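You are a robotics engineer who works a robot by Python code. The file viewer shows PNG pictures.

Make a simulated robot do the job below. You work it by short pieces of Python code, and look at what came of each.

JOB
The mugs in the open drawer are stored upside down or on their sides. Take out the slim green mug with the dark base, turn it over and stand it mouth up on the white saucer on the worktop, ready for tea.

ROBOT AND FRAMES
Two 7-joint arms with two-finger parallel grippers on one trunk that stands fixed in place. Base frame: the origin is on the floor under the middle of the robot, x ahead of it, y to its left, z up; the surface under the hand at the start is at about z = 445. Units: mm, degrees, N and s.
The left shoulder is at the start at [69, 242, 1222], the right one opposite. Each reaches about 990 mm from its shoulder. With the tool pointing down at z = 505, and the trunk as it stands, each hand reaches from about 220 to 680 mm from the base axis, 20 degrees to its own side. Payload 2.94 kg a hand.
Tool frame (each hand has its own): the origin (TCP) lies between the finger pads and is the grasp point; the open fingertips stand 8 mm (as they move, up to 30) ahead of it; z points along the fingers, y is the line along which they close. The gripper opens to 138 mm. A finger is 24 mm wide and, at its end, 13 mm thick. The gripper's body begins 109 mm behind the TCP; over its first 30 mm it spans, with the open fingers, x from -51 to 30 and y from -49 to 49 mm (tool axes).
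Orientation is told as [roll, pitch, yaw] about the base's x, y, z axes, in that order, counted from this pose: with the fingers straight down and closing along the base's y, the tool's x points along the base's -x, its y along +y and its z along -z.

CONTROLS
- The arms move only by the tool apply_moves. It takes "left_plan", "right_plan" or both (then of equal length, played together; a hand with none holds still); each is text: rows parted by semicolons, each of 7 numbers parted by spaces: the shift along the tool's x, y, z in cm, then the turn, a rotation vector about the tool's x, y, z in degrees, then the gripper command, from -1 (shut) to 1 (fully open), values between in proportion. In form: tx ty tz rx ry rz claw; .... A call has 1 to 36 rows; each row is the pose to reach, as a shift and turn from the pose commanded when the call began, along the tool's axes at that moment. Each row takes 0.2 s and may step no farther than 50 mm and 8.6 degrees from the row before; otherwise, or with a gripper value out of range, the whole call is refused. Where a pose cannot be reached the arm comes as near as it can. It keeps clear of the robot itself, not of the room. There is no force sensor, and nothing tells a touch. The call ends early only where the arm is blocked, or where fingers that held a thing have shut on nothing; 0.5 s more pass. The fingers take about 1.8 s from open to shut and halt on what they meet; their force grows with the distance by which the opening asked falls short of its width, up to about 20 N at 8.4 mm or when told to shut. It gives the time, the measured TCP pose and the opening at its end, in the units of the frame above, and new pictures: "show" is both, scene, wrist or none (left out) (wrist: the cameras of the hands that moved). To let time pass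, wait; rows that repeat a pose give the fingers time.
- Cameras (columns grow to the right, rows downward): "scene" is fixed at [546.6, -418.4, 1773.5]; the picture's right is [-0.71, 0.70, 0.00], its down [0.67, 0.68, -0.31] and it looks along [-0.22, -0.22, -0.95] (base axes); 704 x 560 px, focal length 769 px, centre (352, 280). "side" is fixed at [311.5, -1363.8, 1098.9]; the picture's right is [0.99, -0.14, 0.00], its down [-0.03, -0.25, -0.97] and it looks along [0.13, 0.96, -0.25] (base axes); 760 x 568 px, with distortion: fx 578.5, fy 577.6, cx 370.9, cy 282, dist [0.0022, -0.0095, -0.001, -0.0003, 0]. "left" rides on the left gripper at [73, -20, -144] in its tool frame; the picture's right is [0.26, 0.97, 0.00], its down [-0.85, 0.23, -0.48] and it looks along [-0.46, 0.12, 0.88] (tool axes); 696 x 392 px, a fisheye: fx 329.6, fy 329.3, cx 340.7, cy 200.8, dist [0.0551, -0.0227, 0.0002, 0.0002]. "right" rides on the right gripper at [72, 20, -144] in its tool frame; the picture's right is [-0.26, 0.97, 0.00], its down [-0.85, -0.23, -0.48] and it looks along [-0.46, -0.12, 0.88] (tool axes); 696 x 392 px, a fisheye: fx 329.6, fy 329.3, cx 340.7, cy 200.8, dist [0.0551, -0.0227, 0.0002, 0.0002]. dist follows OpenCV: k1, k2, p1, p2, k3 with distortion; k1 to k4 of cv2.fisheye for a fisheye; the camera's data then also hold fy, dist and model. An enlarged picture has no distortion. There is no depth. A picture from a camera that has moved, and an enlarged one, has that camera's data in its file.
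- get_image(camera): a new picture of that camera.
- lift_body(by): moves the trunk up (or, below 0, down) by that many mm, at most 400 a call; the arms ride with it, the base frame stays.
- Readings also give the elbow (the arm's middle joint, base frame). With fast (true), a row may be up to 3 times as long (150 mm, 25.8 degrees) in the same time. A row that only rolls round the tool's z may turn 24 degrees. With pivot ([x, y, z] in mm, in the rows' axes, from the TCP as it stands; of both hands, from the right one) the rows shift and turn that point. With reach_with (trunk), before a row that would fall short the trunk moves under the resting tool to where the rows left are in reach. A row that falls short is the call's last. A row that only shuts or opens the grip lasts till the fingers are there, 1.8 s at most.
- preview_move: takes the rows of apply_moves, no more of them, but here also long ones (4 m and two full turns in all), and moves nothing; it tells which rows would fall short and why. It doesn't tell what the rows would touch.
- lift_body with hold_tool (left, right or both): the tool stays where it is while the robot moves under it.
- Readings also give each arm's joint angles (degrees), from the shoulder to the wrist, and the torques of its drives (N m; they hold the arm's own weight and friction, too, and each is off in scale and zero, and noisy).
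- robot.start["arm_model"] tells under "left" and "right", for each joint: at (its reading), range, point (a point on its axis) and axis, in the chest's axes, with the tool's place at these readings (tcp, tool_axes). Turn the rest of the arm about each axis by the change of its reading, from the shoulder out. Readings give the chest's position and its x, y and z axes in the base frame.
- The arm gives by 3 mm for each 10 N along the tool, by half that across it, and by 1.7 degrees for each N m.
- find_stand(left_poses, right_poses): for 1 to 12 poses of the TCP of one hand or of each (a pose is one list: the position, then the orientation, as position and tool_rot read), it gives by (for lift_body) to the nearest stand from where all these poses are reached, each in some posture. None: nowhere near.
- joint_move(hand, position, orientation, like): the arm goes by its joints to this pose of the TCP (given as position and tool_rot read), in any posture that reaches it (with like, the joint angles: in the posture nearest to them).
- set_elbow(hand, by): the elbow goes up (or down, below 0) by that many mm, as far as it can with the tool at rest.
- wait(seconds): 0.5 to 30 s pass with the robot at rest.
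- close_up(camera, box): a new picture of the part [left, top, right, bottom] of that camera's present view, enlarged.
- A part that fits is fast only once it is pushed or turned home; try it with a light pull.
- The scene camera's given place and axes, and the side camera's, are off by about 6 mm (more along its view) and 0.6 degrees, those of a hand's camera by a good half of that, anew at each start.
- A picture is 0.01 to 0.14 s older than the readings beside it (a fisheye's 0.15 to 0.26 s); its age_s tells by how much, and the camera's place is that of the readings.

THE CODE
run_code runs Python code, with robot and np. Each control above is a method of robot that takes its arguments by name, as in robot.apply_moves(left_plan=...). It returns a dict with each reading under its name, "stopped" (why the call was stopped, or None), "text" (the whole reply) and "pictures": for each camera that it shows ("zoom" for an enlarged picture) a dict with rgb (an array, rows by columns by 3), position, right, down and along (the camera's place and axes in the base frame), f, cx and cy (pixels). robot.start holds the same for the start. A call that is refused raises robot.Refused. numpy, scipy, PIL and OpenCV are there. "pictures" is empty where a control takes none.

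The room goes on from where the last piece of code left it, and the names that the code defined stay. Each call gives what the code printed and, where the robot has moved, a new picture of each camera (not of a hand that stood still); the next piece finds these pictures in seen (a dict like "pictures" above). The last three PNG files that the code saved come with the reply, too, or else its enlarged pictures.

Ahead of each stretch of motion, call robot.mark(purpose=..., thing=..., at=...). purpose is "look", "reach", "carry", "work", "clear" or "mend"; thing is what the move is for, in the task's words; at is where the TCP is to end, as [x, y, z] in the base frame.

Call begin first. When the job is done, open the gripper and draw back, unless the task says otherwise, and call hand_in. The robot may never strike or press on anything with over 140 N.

Request:
begin()

```text
The code runs in /workdir/runs/start0.
time_s: 0.0
left_position: [503.8, -74.7, 1157.3]
left_tool_rot: [0.0, 0.0, -0.1]
left_grip_width: 137.8
left_joint angles: [96.6, 24.2, -47.1, 98.2, 98.6, -115.1, 96.3]
left_joint torques: [24.59, 7.93, 9.42, -0.8, -1.1, -0.19, 0.44]
left_elbow: [446.1, 245.3, 1261.6]
right_position: [283.4, -424.0, 1118.8]
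right_tool_rot: [0.1, -0.1, 0.0]
right_grip_width: 138.0
right_joint angles: [48.5, 140.2, -46.2, 127.7, -52.4, 75.6, -170.8]
right_joint torques: [3.3, 10.06, 6.22, -5.56, 1.15, 0.04, -0.01]
right_elbow: [-47.4, -518.0, 1440.2]
trunk travel left (down, up): [-372.0, 362.0]
chest position: [25.6, -0.4, 1200.3]
chest axes: [[0.9974, -0.0002, -0.0716], [0.0002, 1.0, 0.0003], [0.0716, -0.0004, 0.9974]]
at 0 s; pictures: scene, right, left, side
```

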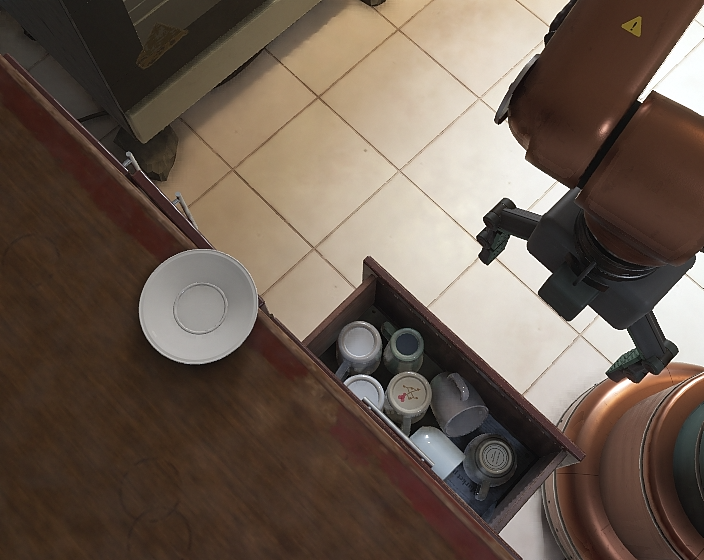

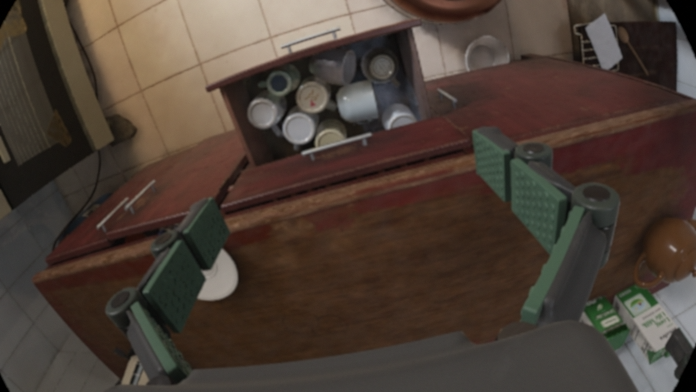

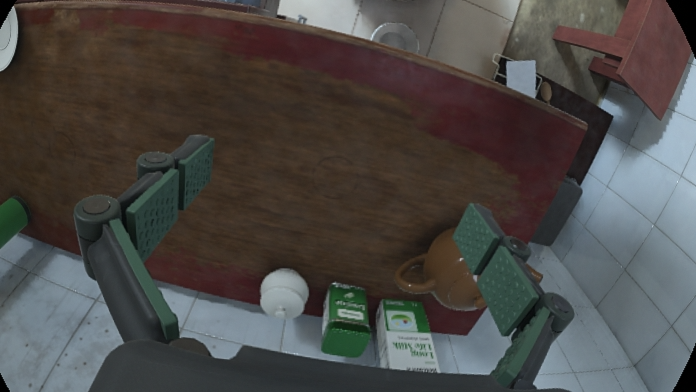

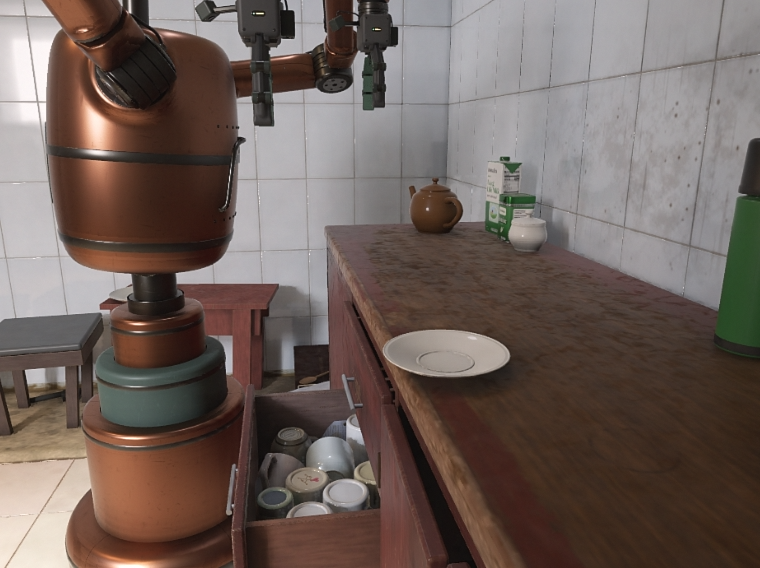

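```python
import numpy as np, json
from PIL import Image
S=robot.start
print({k:(v if k not in('pictures','text') else '...') for k,v in S.items()})
for k,p in S['pictures'].items():
    print(k,{a:b for a,b in p.items() if a!='rgb'})
z1=robot.close_up(camera='scene',box=[320,280,540,520])
z2=robot.close_up(camera='side',box=[225,400,400,550])
z3=robot.close_up(camera='right',box=[225,30,435,170])
for z in (z1,z2,z3):
    print({a:(b if a!='rgb' else b.shape) for a,b in z['pictures']['zoom'].items()})
```

```text
{'stopped': None, 'text': '...', 'time_s': 0.0, 'left_position': [503.8, -74.7, 1157.3], 'left_tool_rot': [0.0, 0.0, -0.1], 'left_grip_width': 137.8, 'left_joint angles': [96.6, 24.2, -47.1, 98.2, 98.6, -115.1, 96.3], 'left_joint torques': [24.59, 7.93, 9.42, -0.8, -1.1, -0.19, 0.44], 'left_elbow': [446.1, 245.3, 1261.6], 'right_position': [283.4, -424.0, 1118.8], 'right_tool_rot': [0.1, -0.1, 0.0], 'right_grip_width': 138.0, 'right_joint angles': [48.5, 140.2, -46.2, 127.7, -52.4, 75.6, -170.8], 'right_joint torques': [3.3, 10.06, 6.22, -5.56, 1.15, 0.04, -0.01], 'right_elbow': [-47.4, -518.0, 1440.2], 'trunk travel left (down, up)': [-372.0, 362.0], 'chest position': [25.6, -0.4, 1200.3], 'chest axes': [[0.9974, -0.0002, -0.0716], [0.0002, 1.0, 0.0003], [0.0716, -0.0004, 0.9974]], 'pictures': '...', 'arm_model': {'left': {'at': [96.56, 24.24, -47.08, 98.2, 98.62, -115.11, 96.27], 'range': [[-66.0, 170.0], [-23.0, 147.0], [-147.0, 147.0], [2.0, 144.0], [-164.0, 164.0], [-115.0, 115.0], [-172.0, 172.0]], 'point': [[19.7, 175.3, 0.1], [41.4, 242.1, 23.3], [152.1, 251.5, 39.6], [410.9, 245.1, 91.5], [427.6, 144.1, 144.1], [462.1, -74.5, 246.7], [466.1, -74.6, 191.8]], 'axis': [[0.0001, -0.9554, -0.2952], [-0.1145, -0.2933, 0.9492], [-0.9859, -0.0838, -0.1448], [0.167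, -0.4338, -0.8854], [0.1293, 0.8999, -0.4165], [-0.9914, 0.1094, -0.0713], [-0.0717, 0.0004, 0.9974]], 'slides': [False, False, False, False, False, False, False], 'tcp': [480.5, -74.6, -9.7], 'tool_axes': [[-0.9974, 0.0001, -0.0717], [0.0002, 1.0, -0.0004], [0.0717, -0.0004, -0.9974]]}, 'right': {'at': [48.53, 140.2, -46.18, 127.66, -52.42, 75.56, -170.83], 'range': [[-66.0, 170.0], [-23.0, 147.0], [-147.0, 147.0], [2.0, 144.0], [-164.0, 164.0], [-115.0, 115.0], [-172.0, 172.0]], 'point': [[19.7, -174.5, 0.2], [36.1, -246.3, 7.3], [-9.8, -324.3, 73.8], [-87.9, -517.0, 236.4], [26.9, -523.9, 235.7], [244.7, -423.0, 192.5], [248.7, -423.0, 137.7]], 'axis': [[-0.0001, -0.9552, 0.2958], [-0.6621, -0.2217, -0.7159], [-0.4084, -0.6943, 0.5926], [0.0426, 0.634, 0.7722], [0.9713, 0.1546, -0.1805], [-0.1593, 0.9872, -0.0119], [0.0713, -0.0005, -0.9975]], 'slides': [False, False, False, False, False, False, False], 'tcp': [263.1, -423.1, -63.8], 'tool_axes': [[-0.9975, -0.0004, -0.0713], [-0.0004, 1.0, -0.0005], [0.0713, -0.0005, -0.9975]]}}}
scene {'position': array([ 546.6, -418.4, 1773.5]), 'right': array([-0.7116,  0.7025,  0.    ]), 'down': array([ 0.6675,  0.6761, -0.3121]), 'along': array([-0.2192, -0.2221, -0.9501]), 'f': 769.3, 'cx': 352.0, 'cy': 280.0, 'age_s': 0.098}
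right {'position': array([ 211.6, -404.9, 1261.8]), 'right': array([ 2.618e-01,  9.651e-01, -8.000e-04]), 'down': array([ 0.8492, -0.23  ,  0.4754]), 'along': array([ 0.4588, -0.1251, -0.8797]), 'f': 329.6, 'cx': 340.7, 'cy': 200.8, 'fy': 329.3, 'dist': array([ 0.0551, -0.0227,  0.0002,  0.0002]), 'model': 'fisheye', 'age_s': 0.163}
left {'position': array([ 431.1,  -94.1, 1301.6]), 'right': array([-2.621e-01,  9.651e-01,  8.000e-04]), 'down': array([0.8482, 0.23  , 0.4771]), 'along': array([ 0.4602,  0.1258, -0.8788]), 'f': 329.6, 'cx': 340.7, 'cy': 200.8, 'fy': 329.3, 'dist': array([ 0.0551, -0.0227,  0.0002,  0.0002]), 'model': 'fisheye', 'age_s': 0.243}
side {'position': array([  311.5, -1363.8,  1098.9]), 'right': array([ 0.9903, -0.1388,  0.    ]), 'down': array([-0.0346, -0.2467, -0.9685]), 'along': array([ 0.1345,  0.9591, -0.2491]), 'f': 578.5, 'cx': 370.9, 'cy': 282.0, 'fy': 577.6, 'dist': array([ 0.0022, -0.0095, -0.001 , -0.0003,  0.    ]), 'model': 'radial', 'age_s': 0.104}
{'position': array([ 546.6, -418.4, 1773.5]), 'right': array([-0.7116,  0.7025,  0.    ]), 'down': array([ 0.6675,  0.6761, -0.3121]), 'along': array([-0.2192, -0.2221, -0.9501]), 'f': 1795.0, 'cx': 170.0, 'cy': 0.0, 'age_s': 0.098, 'rgb': (560, 704, 3)}
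{'position': array([  311.5, -1363.8,  1098.9]), 'right': array([ 0.9903, -0.1388,  0.    ]), 'down': array([-0.0346, -0.2467, -0.9685]), 'along': array([ 0.1345,  0.9591, -0.2491]), 'f': 2183.5, 'cx': 600.4, 'cy': -446.3, 'age_s': 0.104, 'rgb': (568, 760, 3)}
{'position': array([ 211.6, -404.9, 1261.8]), 'right': array([ 2.618e-01,  9.651e-01, -8.000e-04]), 'down': array([ 0.8492, -0.23  ,  0.4754]), 'along': array([ 0.4588, -0.1251, -0.8797]), 'f': 973.7, 'cx': 385.7, 'cy': 678.5, 'age_s': 0.163, 'rgb': (696, 696, 3)}
at 0 s; pictures: 002_zoom.png, 003_zoom.png, 004_zoom.png
```

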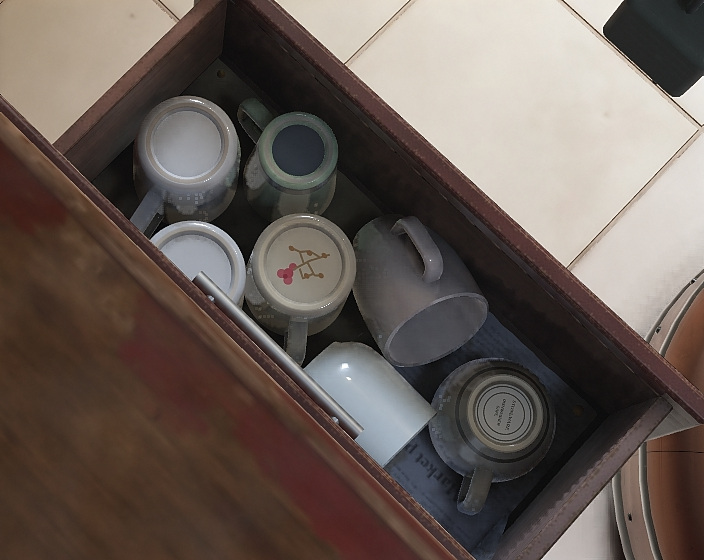

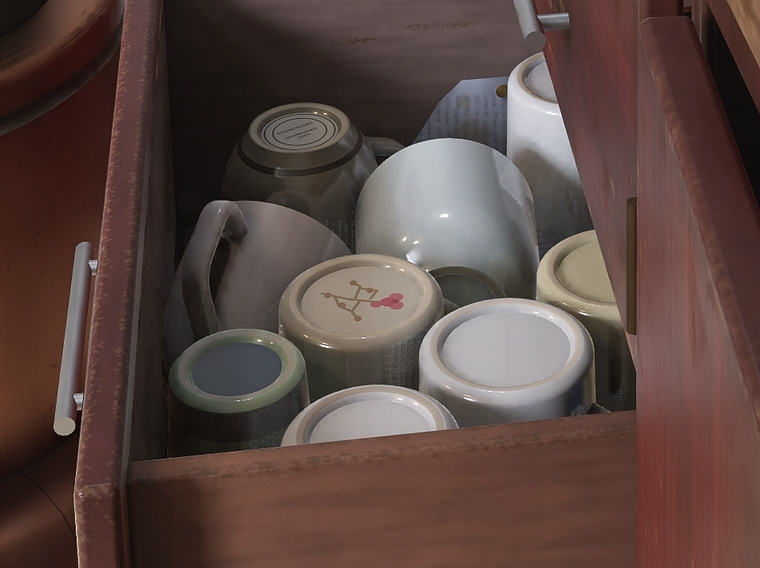

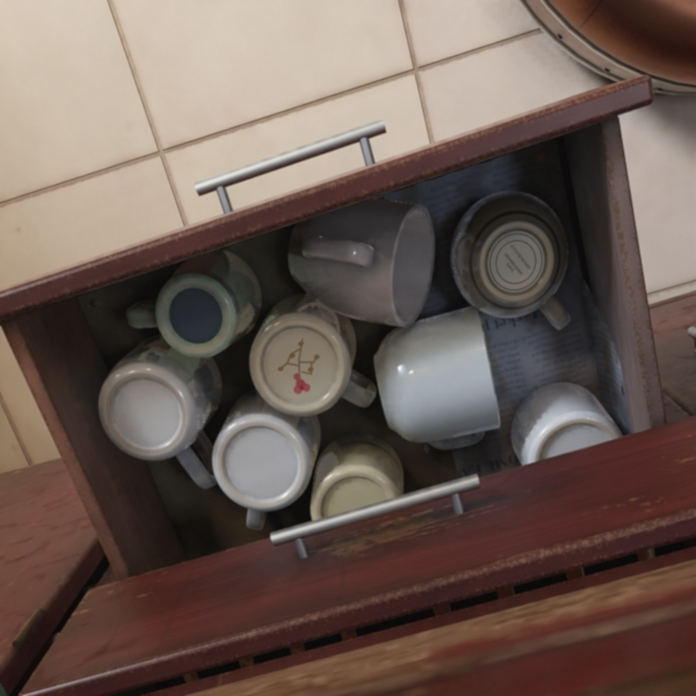

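```python
import cv2
from scipy.spatial.transform import Rotation as Rot
from scipy.optimize import least_squares
np.set_printoptions(precision=2,suppress=True,linewidth=160)
def camR(c):
    M=np.array([c['right'],c['down'],c['along']],float).T
    u,s,vt=np.linalg.svd(M); return u@vt
def ray(c,uv):
    uv=np.array(uv,float).reshape(-1,1,2)
    K=np.array([[c['f'],0,c['cx']],[0,c.get('fy',c['f']),c['cy']],[0,0,1]],float)
    if c.get('model')=='fisheye': n=cv2.fisheye.undistortPoints(uv,K,np.array(c['dist'],float))
    elif c.get('model')=='radial': n=cv2.undistortPoints(uv,K,np.array(c['dist'],float))
    else: n=cv2.undistortPoints(uv,K,None)
    n=n.reshape(-1,2); d=np.c_[n,np.ones(len(n))]@camR(c).T
    d/=np.linalg.norm(d,axis=1)[:,None]
    return d if len(d)>1 else d[0]
def proj(c,P):
    P=np.array(P,float).reshape(-1,3); Q=(P-np.array(c['position']))@camR(c)
    K=np.array([[c['f'],0,c['cx']],[0,c.get('fy',c['f']),c['cy']],[0,0,1]],float)
    if c.get('model')=='fisheye':
        r=np.hypot(Q[:,0],Q[:,1]); th=np.arctan2(r,Q[:,2]); k=c['dist']
        td=th*(1+k[0]*th**2+k[1]*th**4+k[2]*th**6+k[3]*th**8)
        uv=np.c_[K[0,0]*td*Q[:,0]/r+K[0,2],K[1,1]*td*Q[:,1]/r+K[1,2]]
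    else:
        uv=cv2.projectPoints(Q.reshape(-1,1,3),np.zeros(3),np.zeros(3),K,np.array(c['dist'],float) if c.get('model')=='radial' else None)[0].reshape(-1,2)
    return uv if len(uv)>1 else uv[0]
def onz(c,uv,z):
    d=ray(c,uv); o=np.array(c['position'])
    if d.ndim==1: return o+d*(z-o[2])/d[2]
    return o+d*((z-o[2])/d[:,2])[:,None]
def tri(*obs):
    A=np.zeros((3,3));b=np.zeros(3)
    for c,uv in obs:
        d=ray(c,uv);M=np.eye(3)-np.outer(d,d);A+=M;b+=M@np.array(c['position'])
    P=np.linalg.solve(A,b)
    return P,[round(float(np.linalg.norm(np.cross(P-np.array(c['position']),ray(c,uv)))),1) for c,uv in obs]
Z1,Z2,Z3=[z['pictures']['zoom'] for z in (z1,z2,z3)]
print('green',tri((Z1,(298,150)),(Z2,(236,367)),(Z3,(196,315))))
print('green',tri((Z1,(298,150)),(Z2,(236,367))),tri((Z2,(236,367)),(Z3,(196,315))))
print('flower',tri((Z1,(287,273)),(Z2,(393,301)),(Z3,(301,384))))
print('white1',tri((Z1,(187,143)),(Z3,(145,411))))
print('white2',tri((Z2,(506,347)),(Z3,(260,462))))
print('stone',tri((Z1,(503,413)),(Z2,(299,131)),(Z3,(516,262))))
A=robot.close_up(camera='scene',box=[345,300,462,393])['pictures']['zoom']
B=robot.close_up(camera='scene',box=[120,240,280,370])['pictures']['zoom']
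C=robot.close_up(camera='side',box=[370,300,520,410])['pictures']['zoom']
```

```text
green (array([ 274.17, -560.77,  547.53]), [4.3, 2.4, 2.6])
green (array([ 275.06, -563.01,  549.65]), [2.9, 2.9]) (array([ 272.44, -558.54,  547.42]), [0.5, 0.5])
flower (array([ 340.27, -506.34,  536.93]), [4.3, 1.6, 3.1])
white1 (array([ 327.19, -622.9 ,  532.88]), [1.2, 1.2])
white2 (array([ 384.73, -550.28,  540.39]), [0.3, 0.3])
stone (array([ 301.45, -337.95,  530.01]), [5.3, 3.0, 2.8])
at 0 s; pictures: 005_zoom.png, 006_zoom.png, 007_zoom.png
```

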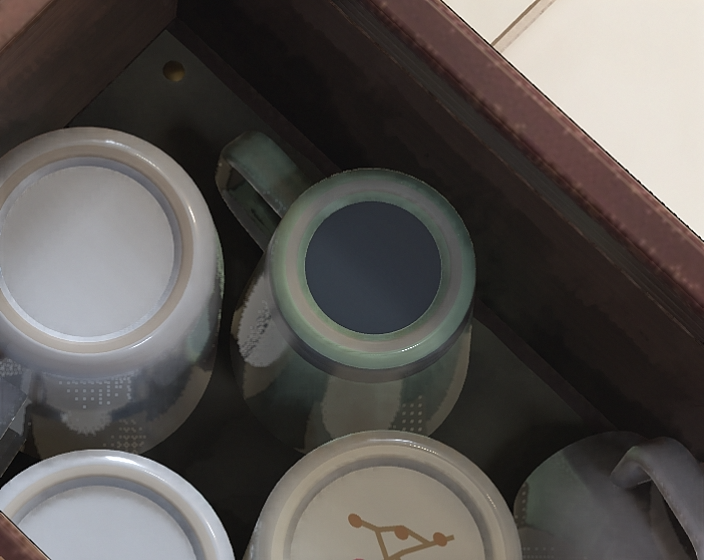

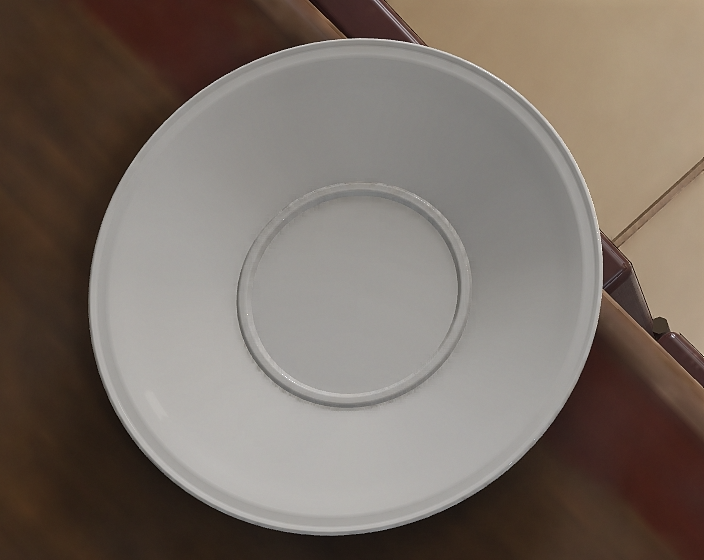

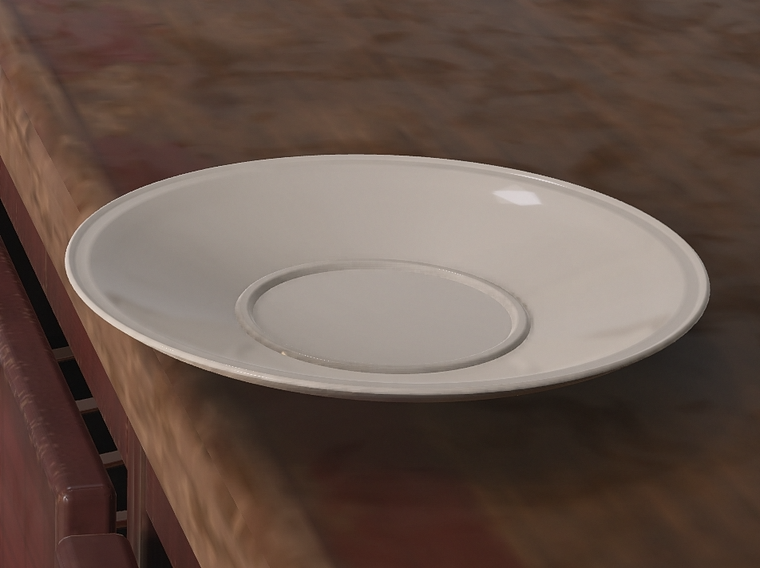

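```python
P,e=tri((B,(354,295)),(C,(383,315)));print('saucer centre',P,e)
def fitcirc(P):
    P=np.array(P)[:,:2];A_=np.c_[2*P,np.ones(len(P))];s=np.linalg.lstsq(A_,(P**2).sum(1),rcond=None)[0]
    r=np.sqrt(s[2]+s[0]**2+s[1]**2);return s[:2],round(float(r),1),round(float(np.std(np.linalg.norm(P-s[:2],axis=1))),2)
rimB=[(89,310),(602,260),(365,39),(340,535),(170,110),(560,410),(160,466),(530,105)]
rimC=[(65,262),(710,288),(370,154),(400,396)]
for z in (850,855,860,865,870,875,880):
    print(z,fitcirc(onz(B,rimB,z)),fitcirc(onz(C,rimC,z)))
print('well',fitcirc(onz(B,[(248,303),(460,287),(362,195),(345,394)],P[2])),fitcirc(onz(B,[(237,303),(472,287),(362,182),(345,407)],P[2])))
print('green top', fitcirc(onz(A,[(270,270),(476,265),(372,168),(372,368)],546)), fitcirc(onz(A,[(305,268),(442,267),(373,201),(373,333)],546)))
print('green mouth', [ (z,fitcirc(onz(A,[(232,350),(245,400),(300,450),(440,442),(466,390)],z))) for z in (440,445,450,460)])
print('white1 top', fitcirc(onz(A,[(85,127),(222,260),(85,380),(190,175),(180,343)],530)))
print('flower top',fitcirc(onz(Z1,[(250,265),(356,263),(303,213),(302,318)],533)))
sc=S['pictures']['scene'];sd=S['pictures']['side'];rc=S['pictures']['right'];lc=S['pictures']['left']
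print('drawer front corner far-left(+y)',tri((sc,(584,455)),(Z3,(650,77))),tri((sc,(580,462)),(Z3,(652,97))))
D=robot.close_up(camera='right',box=[240,50,340,130])['pictures']['zoom']
E=robot.close_up(camera='side',box=[200,370,460,568])['pictures']['zoom']
F=robot.close_up(camera='scene',box=[290,240,600,540])['pictures']['zoom']
```

```text
saucer centre [ 490.77 -743.97  837.82] [3.1, 3.1]
850 (array([ 493.23, -745.87]), 74.7, 0.56) (array([ 488.11, -740.68]), 75.5, 1.29)
855 (array([ 493.52, -744.09]), 74.3, 0.56) (array([ 484.56, -753.2 ]), 74.0, 1.26)
860 (array([ 493.81, -742.32]), 73.9, 0.56) (array([ 481.02, -765.71]), 72.5, 1.23)
865 (array([ 494.1 , -740.55]), 73.5, 0.55) (array([ 477.47, -778.23]), 71.0, 1.21)
870 (array([ 494.39, -738.77]), 73.1, 0.55) (array([ 473.92, -790.75]), 69.5, 1.18)
875 (array([ 494.68, -737.  ]), 72.7, 0.55) (array([ 470.37, -803.27]), 68.0, 1.16)
880 (array([ 494.96, -735.23]), 72.3, 0.55) (array([ 466.82, -815.78]), 66.4, 1.13)
well (array([ 493.43, -745.13]), 30.7, 0.34) (array([ 493.27, -745.09]), 34.4, 0.04)
green top (array([ 277.21, -563.36]), 27.9, 0.08) (array([ 277.  , -563.39]), 18.5, 0.12)
green mouth [(440, (array([ 275.14, -562.85]), 35.7, 0.93)), (445, (array([ 276.16, -562.31]), 35.5, 0.92)), (450, (array([ 277.18, -561.77]), 35.4, 0.92)), (460, (array([ 279.21, -560.68]), 35.1, 0.91))]
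white1 top (array([ 326.03, -622.84]), 35.7, 0.37)
flower top (array([ 330.64, -505.81]), 36.7, 0.11)
drawer front corner far-left(+y) (array([ 215.87, -247.03,  581.4 ]), [3.9, 3.9]) (array([ 226.23, -244.24,  572.56]), [3.0, 3.0])
at 0 s; pictures: 008_zoom.png, 009_zoom.png, 010_zoom.png
```

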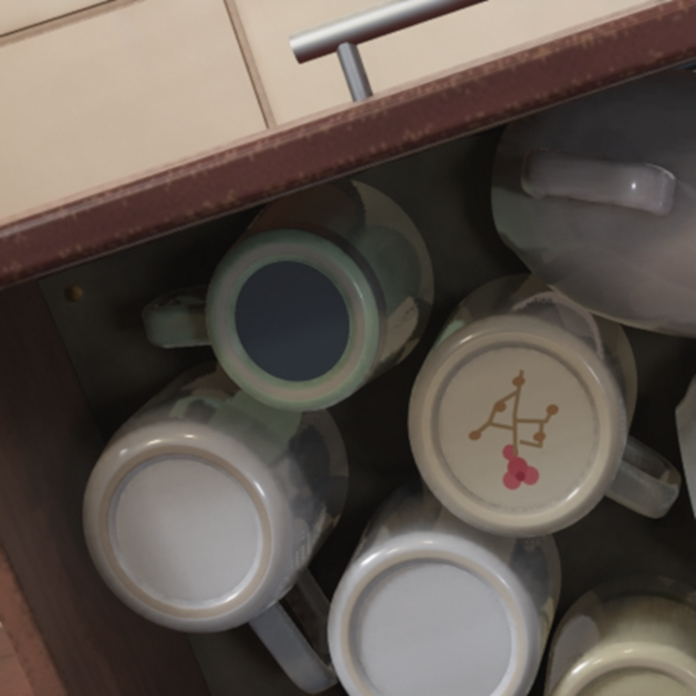

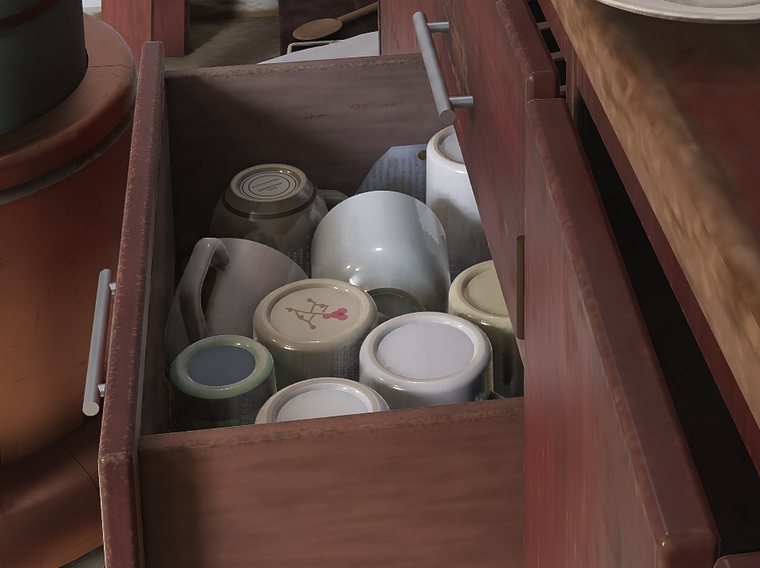

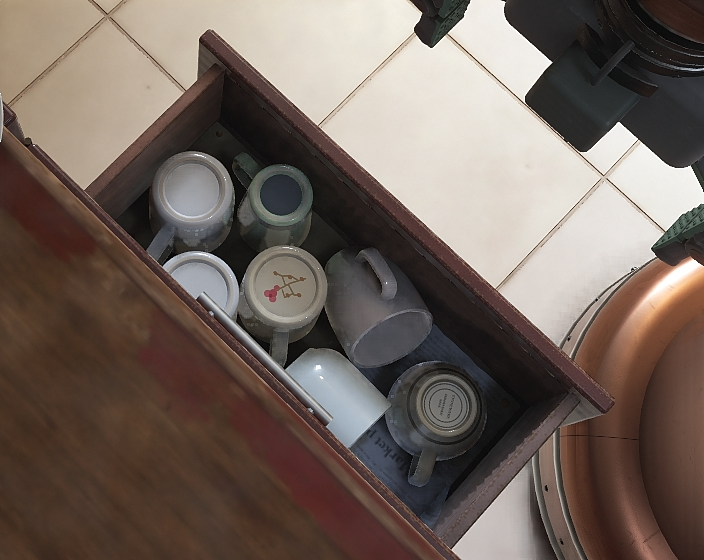

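```python
def gam(im,g=0.55): return (255*(np.asarray(im)/255.)**g).astype(np.uint8)
Image.fromarray(gam(A['rgb'])).resize((1408,1120),Image.LANCZOS).crop((350,180,1100,960)).save('a.png')
Image.fromarray(gam(D['rgb'])).resize((1392,1392),Image.LANCZOS).crop((200,300,950,900)).save('d.png')
G=robot.close_up(camera='side',box=[225,470,340,556])['pictures']['zoom']
Image.fromarray(gam(G['rgb'])).save('g.png')
```

```text
at 0 s; pictures: a.png, d.png, g.png
```

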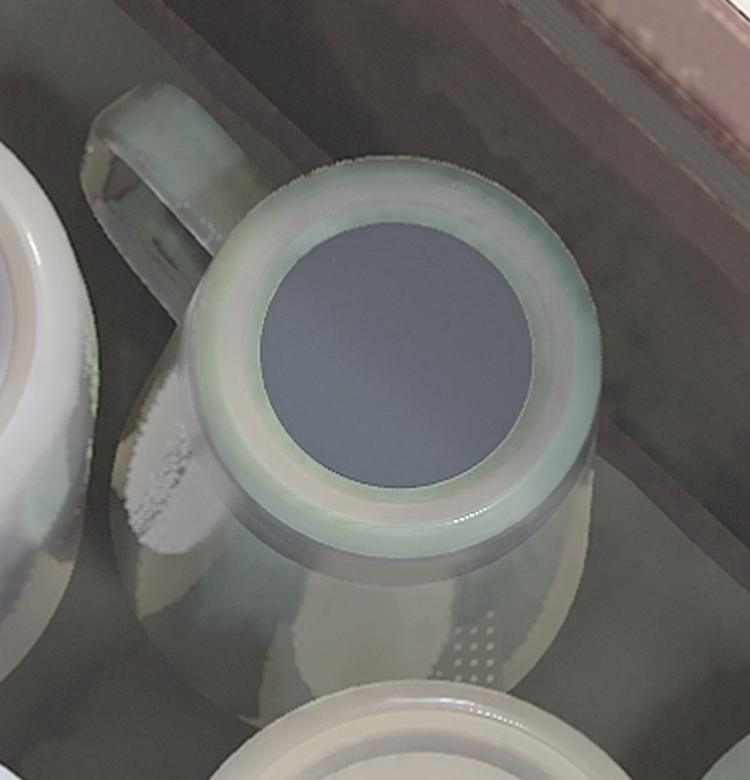

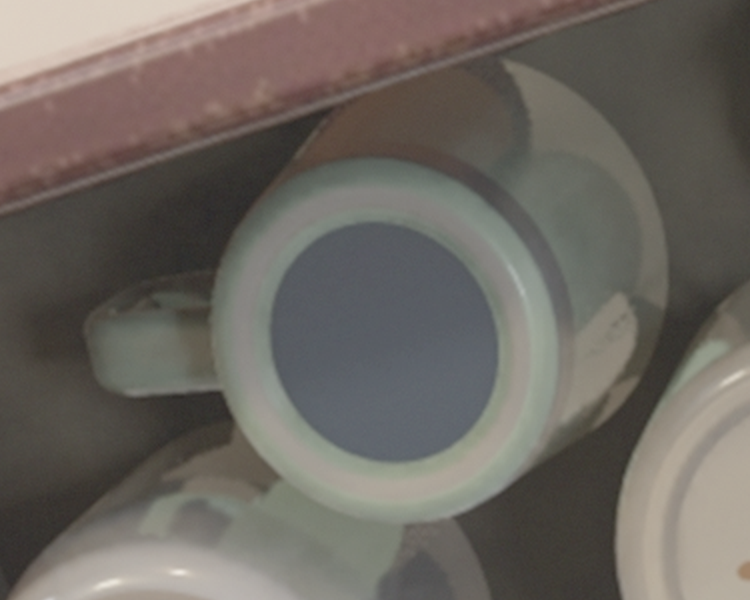

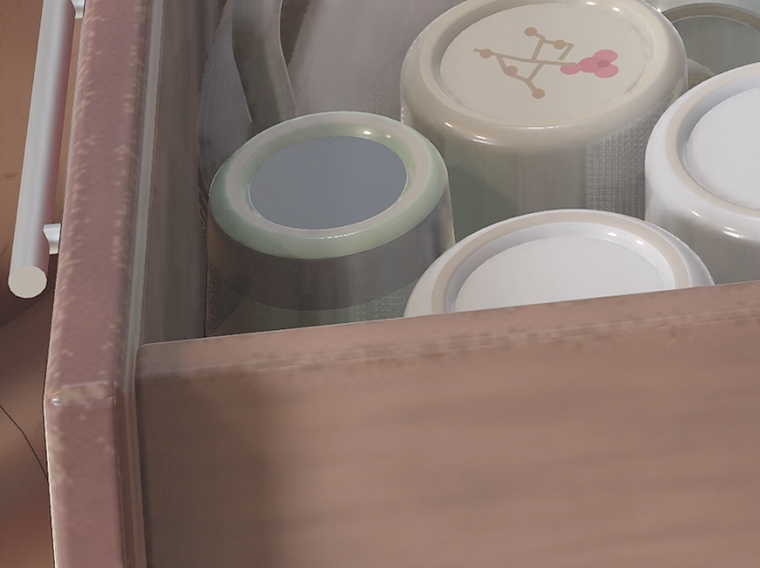

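```python
pts={
'green':[('sc',A,(373,267.5)),('rc',D,(292.5,321)),('sd',G,(328,182.5))],
'flower':[('sc',Z1,(287,273)),('rc',D,(520,475)),('sd',G,(603,63))],
'dot1':[('sc',A,(355,520)),('rc',D,(475,435)),('sd',G,(538,93))],
'dot2':[('sc',A,(441,540)),('rc',D,(519,381)),('sd',G,(486,53))],
'stone':[('sc',Z1,(503,413)),('sd',Z2,(299,131)),('rc',Z3,(516,262))],
'pin':[('sc',A,(174,71)),('rc',D,(74,294))],
'white1':[('sc',A,(85,252)),('rc',D,(183,531))],
'white2':[('sd',Z2,(506,349)),('rc',Z3,(260,460))],
'saucer':[('sc',B,(354,295)),('sd',C,(383,315))],
'hnd_a':[('sd',G,(28,282)),('rc',D,(294,50))],
'hnd_b':[('sd',Z2,(84,247)),('rc',Z3,(384,127))],
'uh_a':[('sc',Z1,(197,277)),('sd',E,(447,117)),('rc',Z3,(271,539))],
'uh_b':[('sc',Z1,(359,432)),('sd',E,(419,17)),('rc',Z3,(479,481))],
'sidecorner':[('sc',F,(216,63)),('sd',G,(137,376))],
'frontcorner':[('sc',F,(200,38)),('sd',G,(118,390))],
'frontcorner2':[('sc',F,(210,29)),('sd',G,(48,394))],
'farcorner':[('sc',F,(615,402)),('sd',E,(143,42)),('rc',Z3,(650,76))],
}
def adj(c,x):
    c=dict(c);R=Rot.from_rotvec(np.radians(x[3:])).as_matrix()@camR(c)
    c['position']=np.array(c['position'])+x[:3];c['right'],c['down'],c['along']=R.T;return c
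# floor tile crossings
for nm,uv in (('t1',(161,152)),('t2',(416,70))):
    Pf=onz(Z3,uv,0);print(nm,Pf,proj(F,Pf))
names=list(pts)
def run_ba(pts,zpri={}):
    names=list(pts)
    P0=np.array([tri(*[(c,uv) for _,c,uv in pts[n]])[0] for n in names])
    idx={'sc':0,'sd':1,'rc':2}
    def res(x):
        cx=x[:18].reshape(3,6);P=x[18:].reshape(-1,3);r=[]
        for n,p in zip(names,P):
            for k,c,uv in pts[n]:
                cc=adj(c,cx[idx[k]]);d=ray(cc,uv);r+=list(np.cross(p-cc['position'],d)/0.7)
            if n in zpri: r.append((p[2]-zpri[n][0])/zpri[n][1])
        for i,s in enumerate((1,1,.55)): r+=list(cx[i,:3]/(4*s))+list(cx[i,3:]/(.35*s))
        return np.array(r)
    s=least_squares(res,np.r_[np.zeros(18),P0.ravel()],loss='soft_l1',f_scale=2)
    return s.x[:18].reshape(3,6),dict(zip(names,s.x[18:].reshape(-1,3)))
cx,PP=run_ba(pts,{'pin':(446,3)})
print(cx)
for n in pts: print(n,PP[n],tri(*[(adj(c,cx[{'sc':0,'sd':1,'rc':2}[k]]),uv) for k,c,uv in pts[n]])[1])
```

```text
t1 [ 144.04 -653.      0.  ] [274.15 173.94]
t2 [ 143.19 -352.76    0.  ] [450.48 342.96]
[[-3.26  1.52  1.71  0.19  0.01  0.29]
 [ 1.43 -0.73 -0.2  -0.1   0.31 -0.2 ]
 [ 0.49 -0.23 -0.85  0.02  0.01 -0.1 ]]
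green [ 273.67 -559.44  544.26] [0.1, 0.1, 0.2]
flower [ 340.86 -504.89  534.5 ] [1.3, 0.9, 0.6]
dot1 [ 324.77 -515.18  534.01] [0.1, 0.2, 0.3]
dot2 [ 312.09 -495.41  533.84] [0.1, 0.2, 0.2]
stone [ 300.77 -335.87  527.23] [0.4, 0.2, 0.3]
pin [ 252.15 -654.17  446.73] [0.1, 0.1]
white1 [ 327.1  -617.55  546.98] [0.6, 0.6]
white2 [ 385.28 -550.75  536.23] [1.2, 1.2]
saucer [ 491.28 -741.88  834.15] [0.4, 0.4]
hnd_a [ 199.46 -537.42  509.09] [0.0, 0.0]
hnd_b [ 196.84 -402.68  511.33] [0.4, 0.4]
uh_a [ 402.71 -533.05  670.29] [0.7, 0.4, 0.5]
uh_b [ 399.79 -397.61  671.47] [0.9, 0.3, 0.9]
sidecorner [ 238.82 -677.29  584.42] [0.0, 0.0]
frontcorner [ 236.9  -700.1   598.87] [0.5, 0.5]
frontcorner2 [ 224.11 -699.87  599.12] [0.2, 0.2]
farcorner [ 215.16 -247.13  598.74] [0.4, 0.2, 0.6]
at 0 s; pictures: none, as the robot has not moved
```

```python
aS=lambda c:adj(c,cx[0]); aD=lambda c:adj(c,cx[1]); aR=lambda c:adj(c,cx[2])
print('handle corner',tri((aS(A),(239,142.5)),(aR(D),(150,325))))
print('handle +x edge corner',tri((aS(A),((100+350)/2,(135+180)/2)),(aR(D),((110+200)/2,(390+300)/2))))
print('white1',tri((aS(Z1),(187,143)),(aR(D),(183,531))),tri((aS(Z1),(187,143)),(aR(Z3),(145,411))))
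for z in (530,535,540,545):
    print(z,'w1',fitcirc(onz(aS(A),[(85,166),(174,252),(85,338),(148,192),(22,192)],z)),fitcirc(onz(aR(D),[(108,531),(258,531),(183,453),(183,608)],z)),onz(aD(G),(570,237),z))
print('front inner edge',onz(aR(D),[(0,290),(696,68)],599),onz(aS(A),[(392,0),(704,288)],599))
print('front outer edge',onz(aR(D),[(0,228),(696,0)],599),onz(aS(A),[(446,0),(704,237)],599))
print('grey handle',tri((aS(Z1),(432,272)),(aR(D),(660,190))),tri((aS(Z1),(402,224)),(aR(D),(533,172))))
for z in (820,825,830):
    print(z,'edge',onz(aS(sc),[(0,58),(130,186),(310,357),(520,558)],z)[:,:2].tolist(),onz(aD(sd),[(326,227),(395,340),(520,568)],z)[:,:2].round().tolist())
for z in (842,845,848,851):
    print(z,fitcirc(onz(aS(B),rimB,z)),fitcirc(onz(aD(C),rimC,z)))
H=robot.close_up(camera='side',box=[180,0,420,140])['pictures']['zoom']
I=robot.close_up(camera='side',box=[310,200,600,568])['pictures']['zoom']
J=robot.close_up(camera='scene',box=[460,170,704,400])['pictures']['zoom']
```

```text
handle corner (array([ 265.71, -616.41,  501.43]), [0.1, 0.1])
handle +x edge corner (array([ 272.16, -615.98,  504.54]), [0.3, 0.3])
white1 (array([ 326.71, -617.39,  548.72]), [0.3, 0.3]) (array([ 325.83, -618.2 ,  543.75]), [0.3, 0.3])
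530 w1 (array([ 324.17, -619.7 ]), 24.3, 0.06) (array([ 329.93, -623.31]), 26.4, 0.4) [ 330.01 -568.84  530.  ]
535 w1 (array([ 325.05, -618.89]), 24.2, 0.06) (array([ 329.12, -621.82]), 26.2, 0.4) [ 329.86 -575.83  535.  ]
540 w1 (array([ 325.93, -618.07]), 24.1, 0.06) (array([ 328.31, -620.33]), 26.0, 0.4) [ 329.71 -582.83  540.  ]
545 w1 (array([ 326.81, -617.26]), 24.0, 0.06) (array([ 327.51, -618.83]), 25.8, 0.39) [ 329.56 -589.83  545.  ]
front inner edge [[ 237.95 -628.38  599.  ]
 [ 235.33 -413.18  599.  ]] [[ 230.26 -600.46  599.  ]
 [ 228.09 -489.26  599.  ]]
front outer edge [[ 222.17 -621.25  599.  ]
 [ 218.86 -408.66  599.  ]] [[ 220.01 -590.46  599.  ]
 [ 218.15 -498.57  599.  ]]
grey handle (array([ 267.94, -434.79,  538.25]), [0.7, 0.7]) (array([ 253.5 , -473.68,  517.11]), [0.3, 0.3])
820 edge [[451.78296872029034, -1232.3932543153826], [446.0457752991798, -944.8392349509038], [433.5887530155141, -601.8575096864224], [422.31618744360355, -256.4173309974602]] [[424.0, 376.0], [452.0, -624.0], [454.0, -1061.0]]
825 edge [[452.2621930494119, -1228.1245179554392], [446.5550305932844, -942.0756813610751], [434.1632137807498, -600.889271580179], [422.9496537185217, -257.2572769889979]] [[422.0, 345.0], [449.0, -637.0], [452.0, -1066.0]]
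830 edge [[452.74141737853347, -1223.855781595496], [447.064285887389, -939.3121277712462], [434.7376745459855, -599.9210334739355], [423.58311999343977, -258.09722298053555]] [[420.0, 314.0], [447.0, -650.0], [449.0, -1072.0]]
842 (array([ 490.93, -744.61]), 75.4, 0.54) (array([ 494.43, -728.23]), 77.0, 1.04)
845 (array([ 491.1 , -743.56]), 75.1, 0.54) (array([ 492.31, -735.67]), 76.1, 1.03)
848 (array([ 491.27, -742.5 ]), 74.9, 0.54) (array([ 490.19, -743.1 ]), 75.2, 1.02)
851 (array([ 491.44, -741.45]), 74.6, 0.54) (array([ 488.07, -750.54]), 74.3, 1.0)
at 0 s; pictures: 012_zoom.png, 013_zoom.png, 014_zoom.png
```

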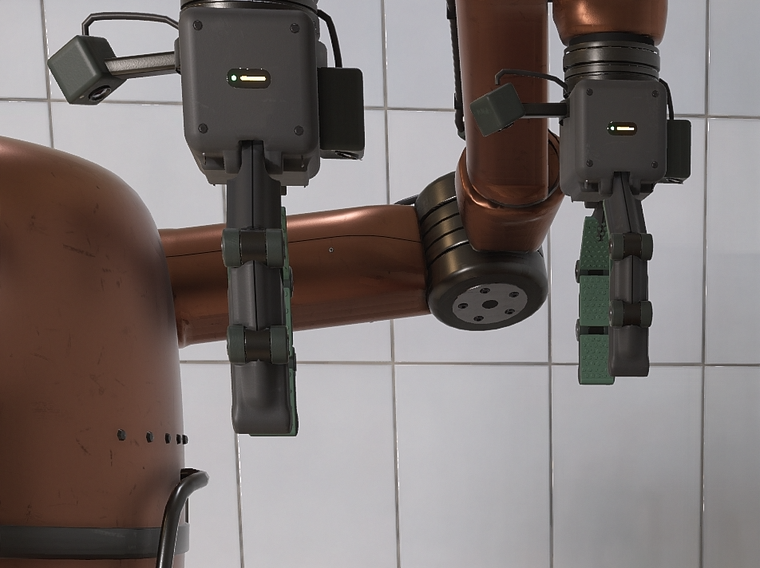

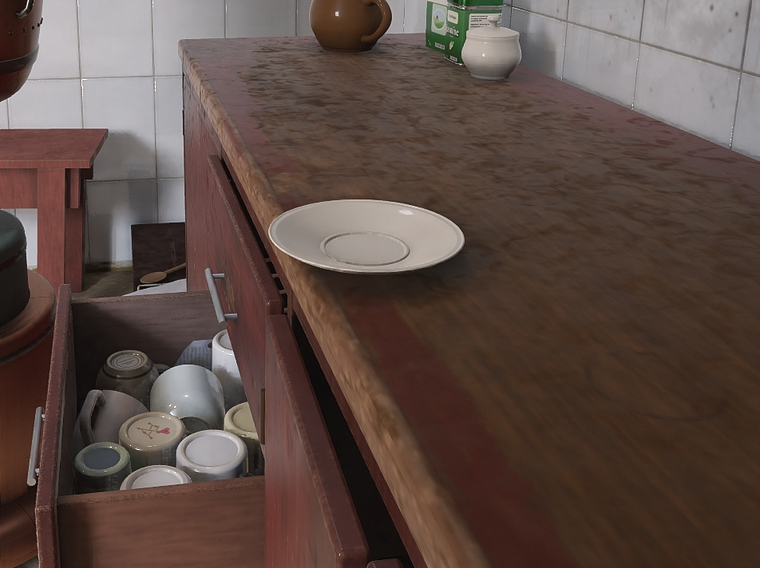

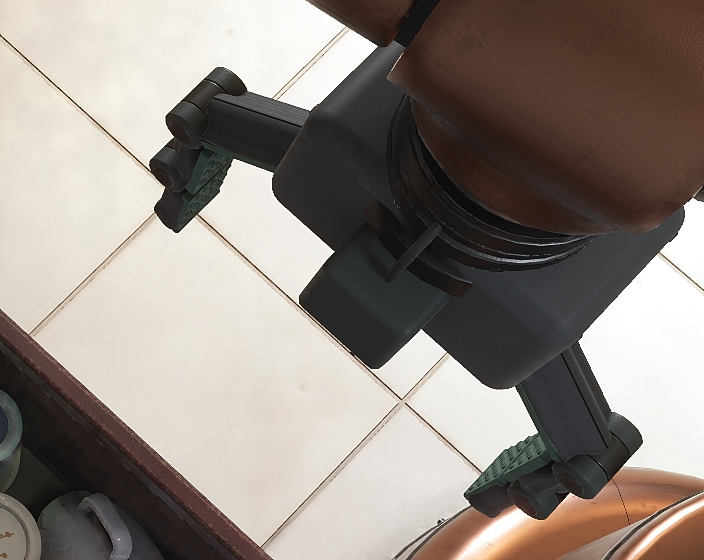

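```python
print('worktop corner',tri((aD(I),(181,42)),(lc,(586,124))))
print('w1 far edge',[ (z,onz(aD(G),(570,209),z)) for z in (545,550,555)])
mc=PP['green'][:2]; hd=np.array([265.7,-616.4])-mc; hd/=np.linalg.norm(hd); hn=np.array([-hd[1],hd[0]]); print(hd,hn)
def onplane(c,uv,p0,n):
    d=ray(c,uv);o=np.array(c['position']);n=np.array(n,float);return o+d*((np.array(p0)-o)@n)/(d@n)
for uv in [(100,135),(130,165),(170,205),(215,252),(85,180),(120,250),(178,322)]:
    p=onplane(aS(A),((uv[0]+350)/2,(uv[1]+180)/2),np.r_[mc+6*hn,0],np.r_[hn,0]);print(uv,round((p[:2]-mc)@hd,1),round(p[2],1))
print('flower',fitcirc(onz(aR(D),[(409,420),(629,428),(520,314),(520,535)],533)),'w1',fitcirc(onz(aR(D),[(84,520),(300,528),(190,418),(190,632)],545)),'green',fitcirc(onz(aR(D),[(206,318),(380,320),(290,229),(296,411)],542)))
# hand geometry
for uv in [(255,433),(250,343),(250,247),(48,62),(75,103),(363,70),(363,157)]:
    print(uv,onplane(aD(H),uv,[0,-500 if uv[0] in(255,250) else -415,0],[0,1,0])-np.array(S['right_position']))
R0=np.diag([-1.,1,-1])
def rpy2R(r): return Rot.from_euler('xyz',r,degrees=True).as_matrix()@R0
def R2rpy(R): return Rot.from_matrix(R@R0.T).as_euler('xyz',degrees=True)
def Rz(a): return Rot.from_euler('z',a,degrees=True).as_matrix()
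cmd={'p':np.array(S['right_position'],float),'R':rpy2R([0,0,0])}
def g2c(w): return float(np.clip(w/69.-1,-1,1))
def rows(poses):
    out=[]
    for p,R,w in poses:
        t=cmd['R'].T@(np.array(p)-cmd['p'])/10; r=Rot.from_matrix(cmd['R'].T@R).as_rotvec(degrees=True)
        out.append(' '.join('%.3f'%v for v in [*t,*r,g2c(w)]))
    return '; '.join(out)
Rs=rpy2R([0,-90,0])
for sgn,Rs0 in ((1,Rs),(-1,Rs),(1,Rs@Rz(180)),(-1,Rs@Rz(180))):
    seq=[([271,-559,660],R0,74),([271,-559,550],R0,74),([271,-559,720],R0,74),([330,-560,980],Rz(-60)@R0,74),([495,-560,980],Rz(-82)@R0,74),([495,-560,935],Rz(-82)@R0,74),([480,-560,990],Rz(-82)@R0,74),
     ([400,-560,890],Rs0,100),([483,-560,885],Rs0,100),([483,-560,930],Rs0,100),([480,-650,940],Rs0@Rz(90*sgn),100),([479,-742,930],Rs0@Rz(179.9*sgn),100),([479,-742,885],Rs0@Rz(179.9*sgn),100)]
    r=robot.preview_move(right_plan=rows(seq));print(sgn,r['text'])
print(r.keys())
```

```text
worktop corner (array([422.21, 348.03, 823.47]), [0.5, 0.5])
w1 far edge [(545, array([ 330.02, -579.28,  545.  ])), (550, array([ 329.86, -586.38,  550.  ])), (555, array([ 329.71, -593.47,  555.  ]))]
[-0.14 -0.99] [ 0.99 -0.14]
(100, 135) 56.3 502.3
(130, 165) 49.6 506.4
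(170, 205) 40.7 511.9
(215, 252) 30.7 517.0
(85, 180) 57.9 471.7
(120, 250) 48.7 459.6
(178, 322) 34.8 461.3
flower (array([ 326.59, -500.11]), 36.5, 0.48) w1 (array([ 327.07, -615.28]), 36.3, 0.17) green (array([ 274.23, -559.7 ]), 28.1, 0.11)
(255, 433) [ -4.23 -76.   -10.65]
(250, 343) [ -4.41 -76.    27.82]
(250, 247) [ -2.29 -76.    67.88]
(48, 62) [-93.22   9.   156.38]
(75, 103) [-82.39   9.   139.03]
(363, 70) [ 51.47   9.   156.07]
(363, 157) [ 50.01   9.   117.67]
1 every row is in reach
-1 right hand would fall short: row 11, 12, 13 (row 11: joint 5, 7 at its end (1 is at the shoulder); short by 45.0 mm and 51.0 degrees; another posture of the arm reaches the last pose; with reach_with the robot looks for a place from which the rows are in reach)
1 right hand would fall short: row 11, 12, 13 (row 11: joint 7 at its end (1 is at the shoulder); short by 47.0 mm and 144.0 degrees; another posture of the arm reaches the last pose; with reach_with the robot looks for a place from which the rows are in reach)
-1 right hand would fall short: row 12, 13 (row 12: joint 7 at its end (1 is at the shoulder); short by 87.0 mm and 93.0 degrees; another posture of the arm reaches the last pose; with reach_with the robot looks for a place from which the rows are in reach)
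dict_keys(['stopped', 'text', 'right hand would fall short', 'pictures'])
at 0 s; pictures: scene, side
```

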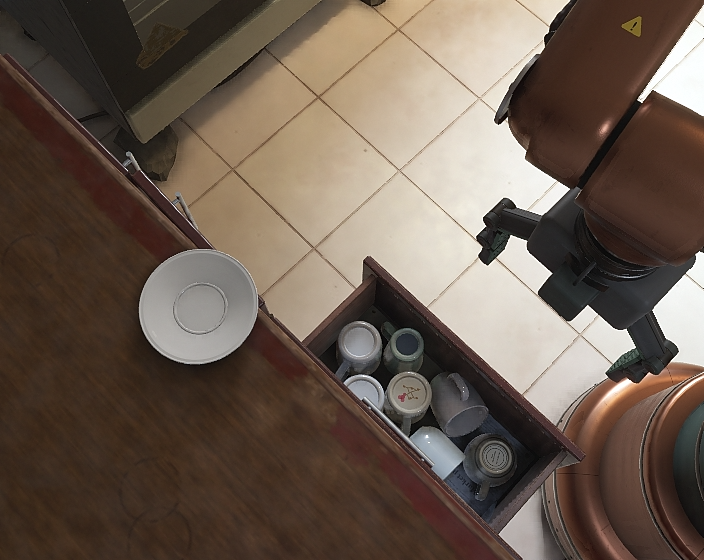

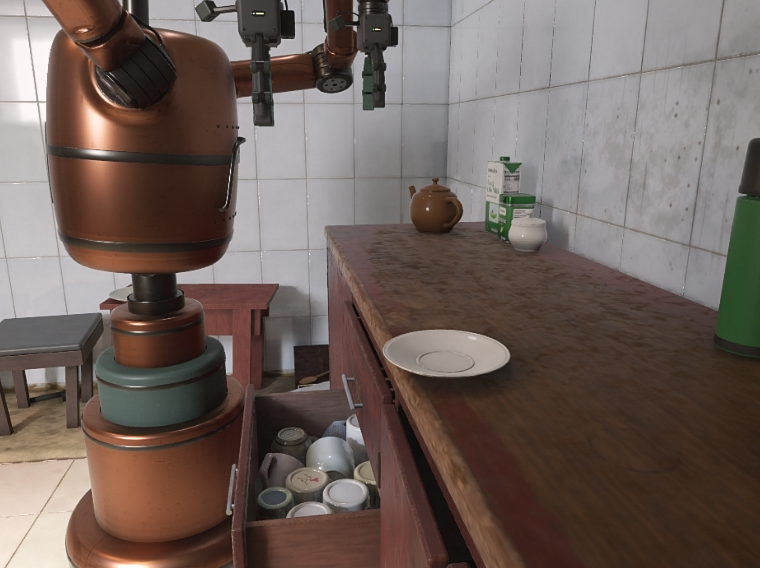

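```python
from scipy.spatial.transform import Slerp
from scipy.interpolate import PchipInterpolator
def timed(fn,vmax=42.,wmax=7.5,rollmax=None,ramp=3,nmin=3,gmax=14.):
    """fn(u)->(p,R,w), u in 0..1 ; rows with soft start and stop"""
    us=np.linspace(0,1,401);Q=[fn(u) for u in us];c=[0]
    for a,b in zip(Q[:-1],Q[1:]):
        dp=np.linalg.norm(b[0]-a[0])/vmax; dr=np.degrees(Rot.from_matrix(a[1].T@b[1]).magnitude())/wmax
        c.append(c[-1]+max(dp,dr,abs(b[2]-a[2])/gmax,1e-9))
    c=np.array(c);n=nmin
    while True:
        k=np.arange(1,n+1);v=np.minimum(1,np.minimum(k,n+1-k)/(ramp+0.))
        if v.sum()>=c[-1]:break
        n+=1
    s=np.cumsum(v)/v.sum()*c[-1]
    return [fn(float(np.interp(x,c,us))) for x in s]
def path(wps,**kw):
    W=[(cmd['p'],cmd['R'],cmd['w'])]+[(np.array(p,float),R,w) for p,R,w in wps]
    d=[0]
    for a,b in zip(W[:-1],W[1:]): d.append(d[-1]+max(np.linalg.norm(b[0]-a[0]),2*np.degrees(Rot.from_matrix(a[1].T@b[1]).magnitude()),1e-3))
    d=np.array(d)/d[-1]
    P=PchipInterpolator(d,[w[0] for w in W]);SL=Slerp(d,Rot.from_matrix([w[1] for w in W]))
    return timed(lambda u:(P(u),SL(min(max(u,0),1)).as_matrix(),float(np.interp(u,d,[w[2] for w in W]))),**kw)
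def go(poses,show='both',**kw):
    r=robot.apply_moves(right_plan=rows(poses),show=show,**kw)
    cmd['p'],cmd['R'],cmd['w']=np.array(poses[-1][0],float),poses[-1][1],poses[-1][2]
    print(len(poses),'rows; cmd',cmd['p'],R2rpy(cmd['R']));print({k:v for k,v in r.items() if k.startswith(('right','stopped','time','chest p','left_position'))})
    return r
cmd['w']=138.
robot.mark(purpose='reach',thing='slim green mug with the dark base',at=[271,-558,550])
pl=path([([271,-558,760],R0,74),([271,-558,625],R0,74)],vmax=46)
r1=go(pl)
K=robot.close_up(camera='right',box=[230,70,470,290])['pictures']['zoom']
L=robot.close_up(camera='side',box=[210,380,380,530])['pictures']['zoom']
```

```text
14 rows; cmd [ 271. -558.  625.] [0. 0. 0.]
{'stopped': None, 'time_s': 2.5, 'left_position': [503.5, -74.8, 1157.5], 'right_position': [275.1, -514.7, 951.7], 'right_tool_rot': [0.2, 0.2, -0.1], 'right_grip_width': 102.9, 'right_joint angles': [116.7, 135.3, -123.9, 122.2, -88.9, 82.0, -172.8], 'right_joint torques': [2.05, -6.7, 9.18, 0.21, 1.17, -0.06, -0.07], 'right_elbow': [-58.0, -593.0, 1258.7], 'right hand out of reach, approached as far as the arm can': 'row 6 (row 6: joint 7 at its end (1 is at the shoulder); short by 29.0 mm and 0.0 degrees)', "right joints allow a turn about the tool's z of": [340.0, 0.0], 'chest position': [25.6, -0.6, 1199.8]}
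at 2 s; pictures: scene, right, side, 021_zoom.png, 022_zoom.png
```

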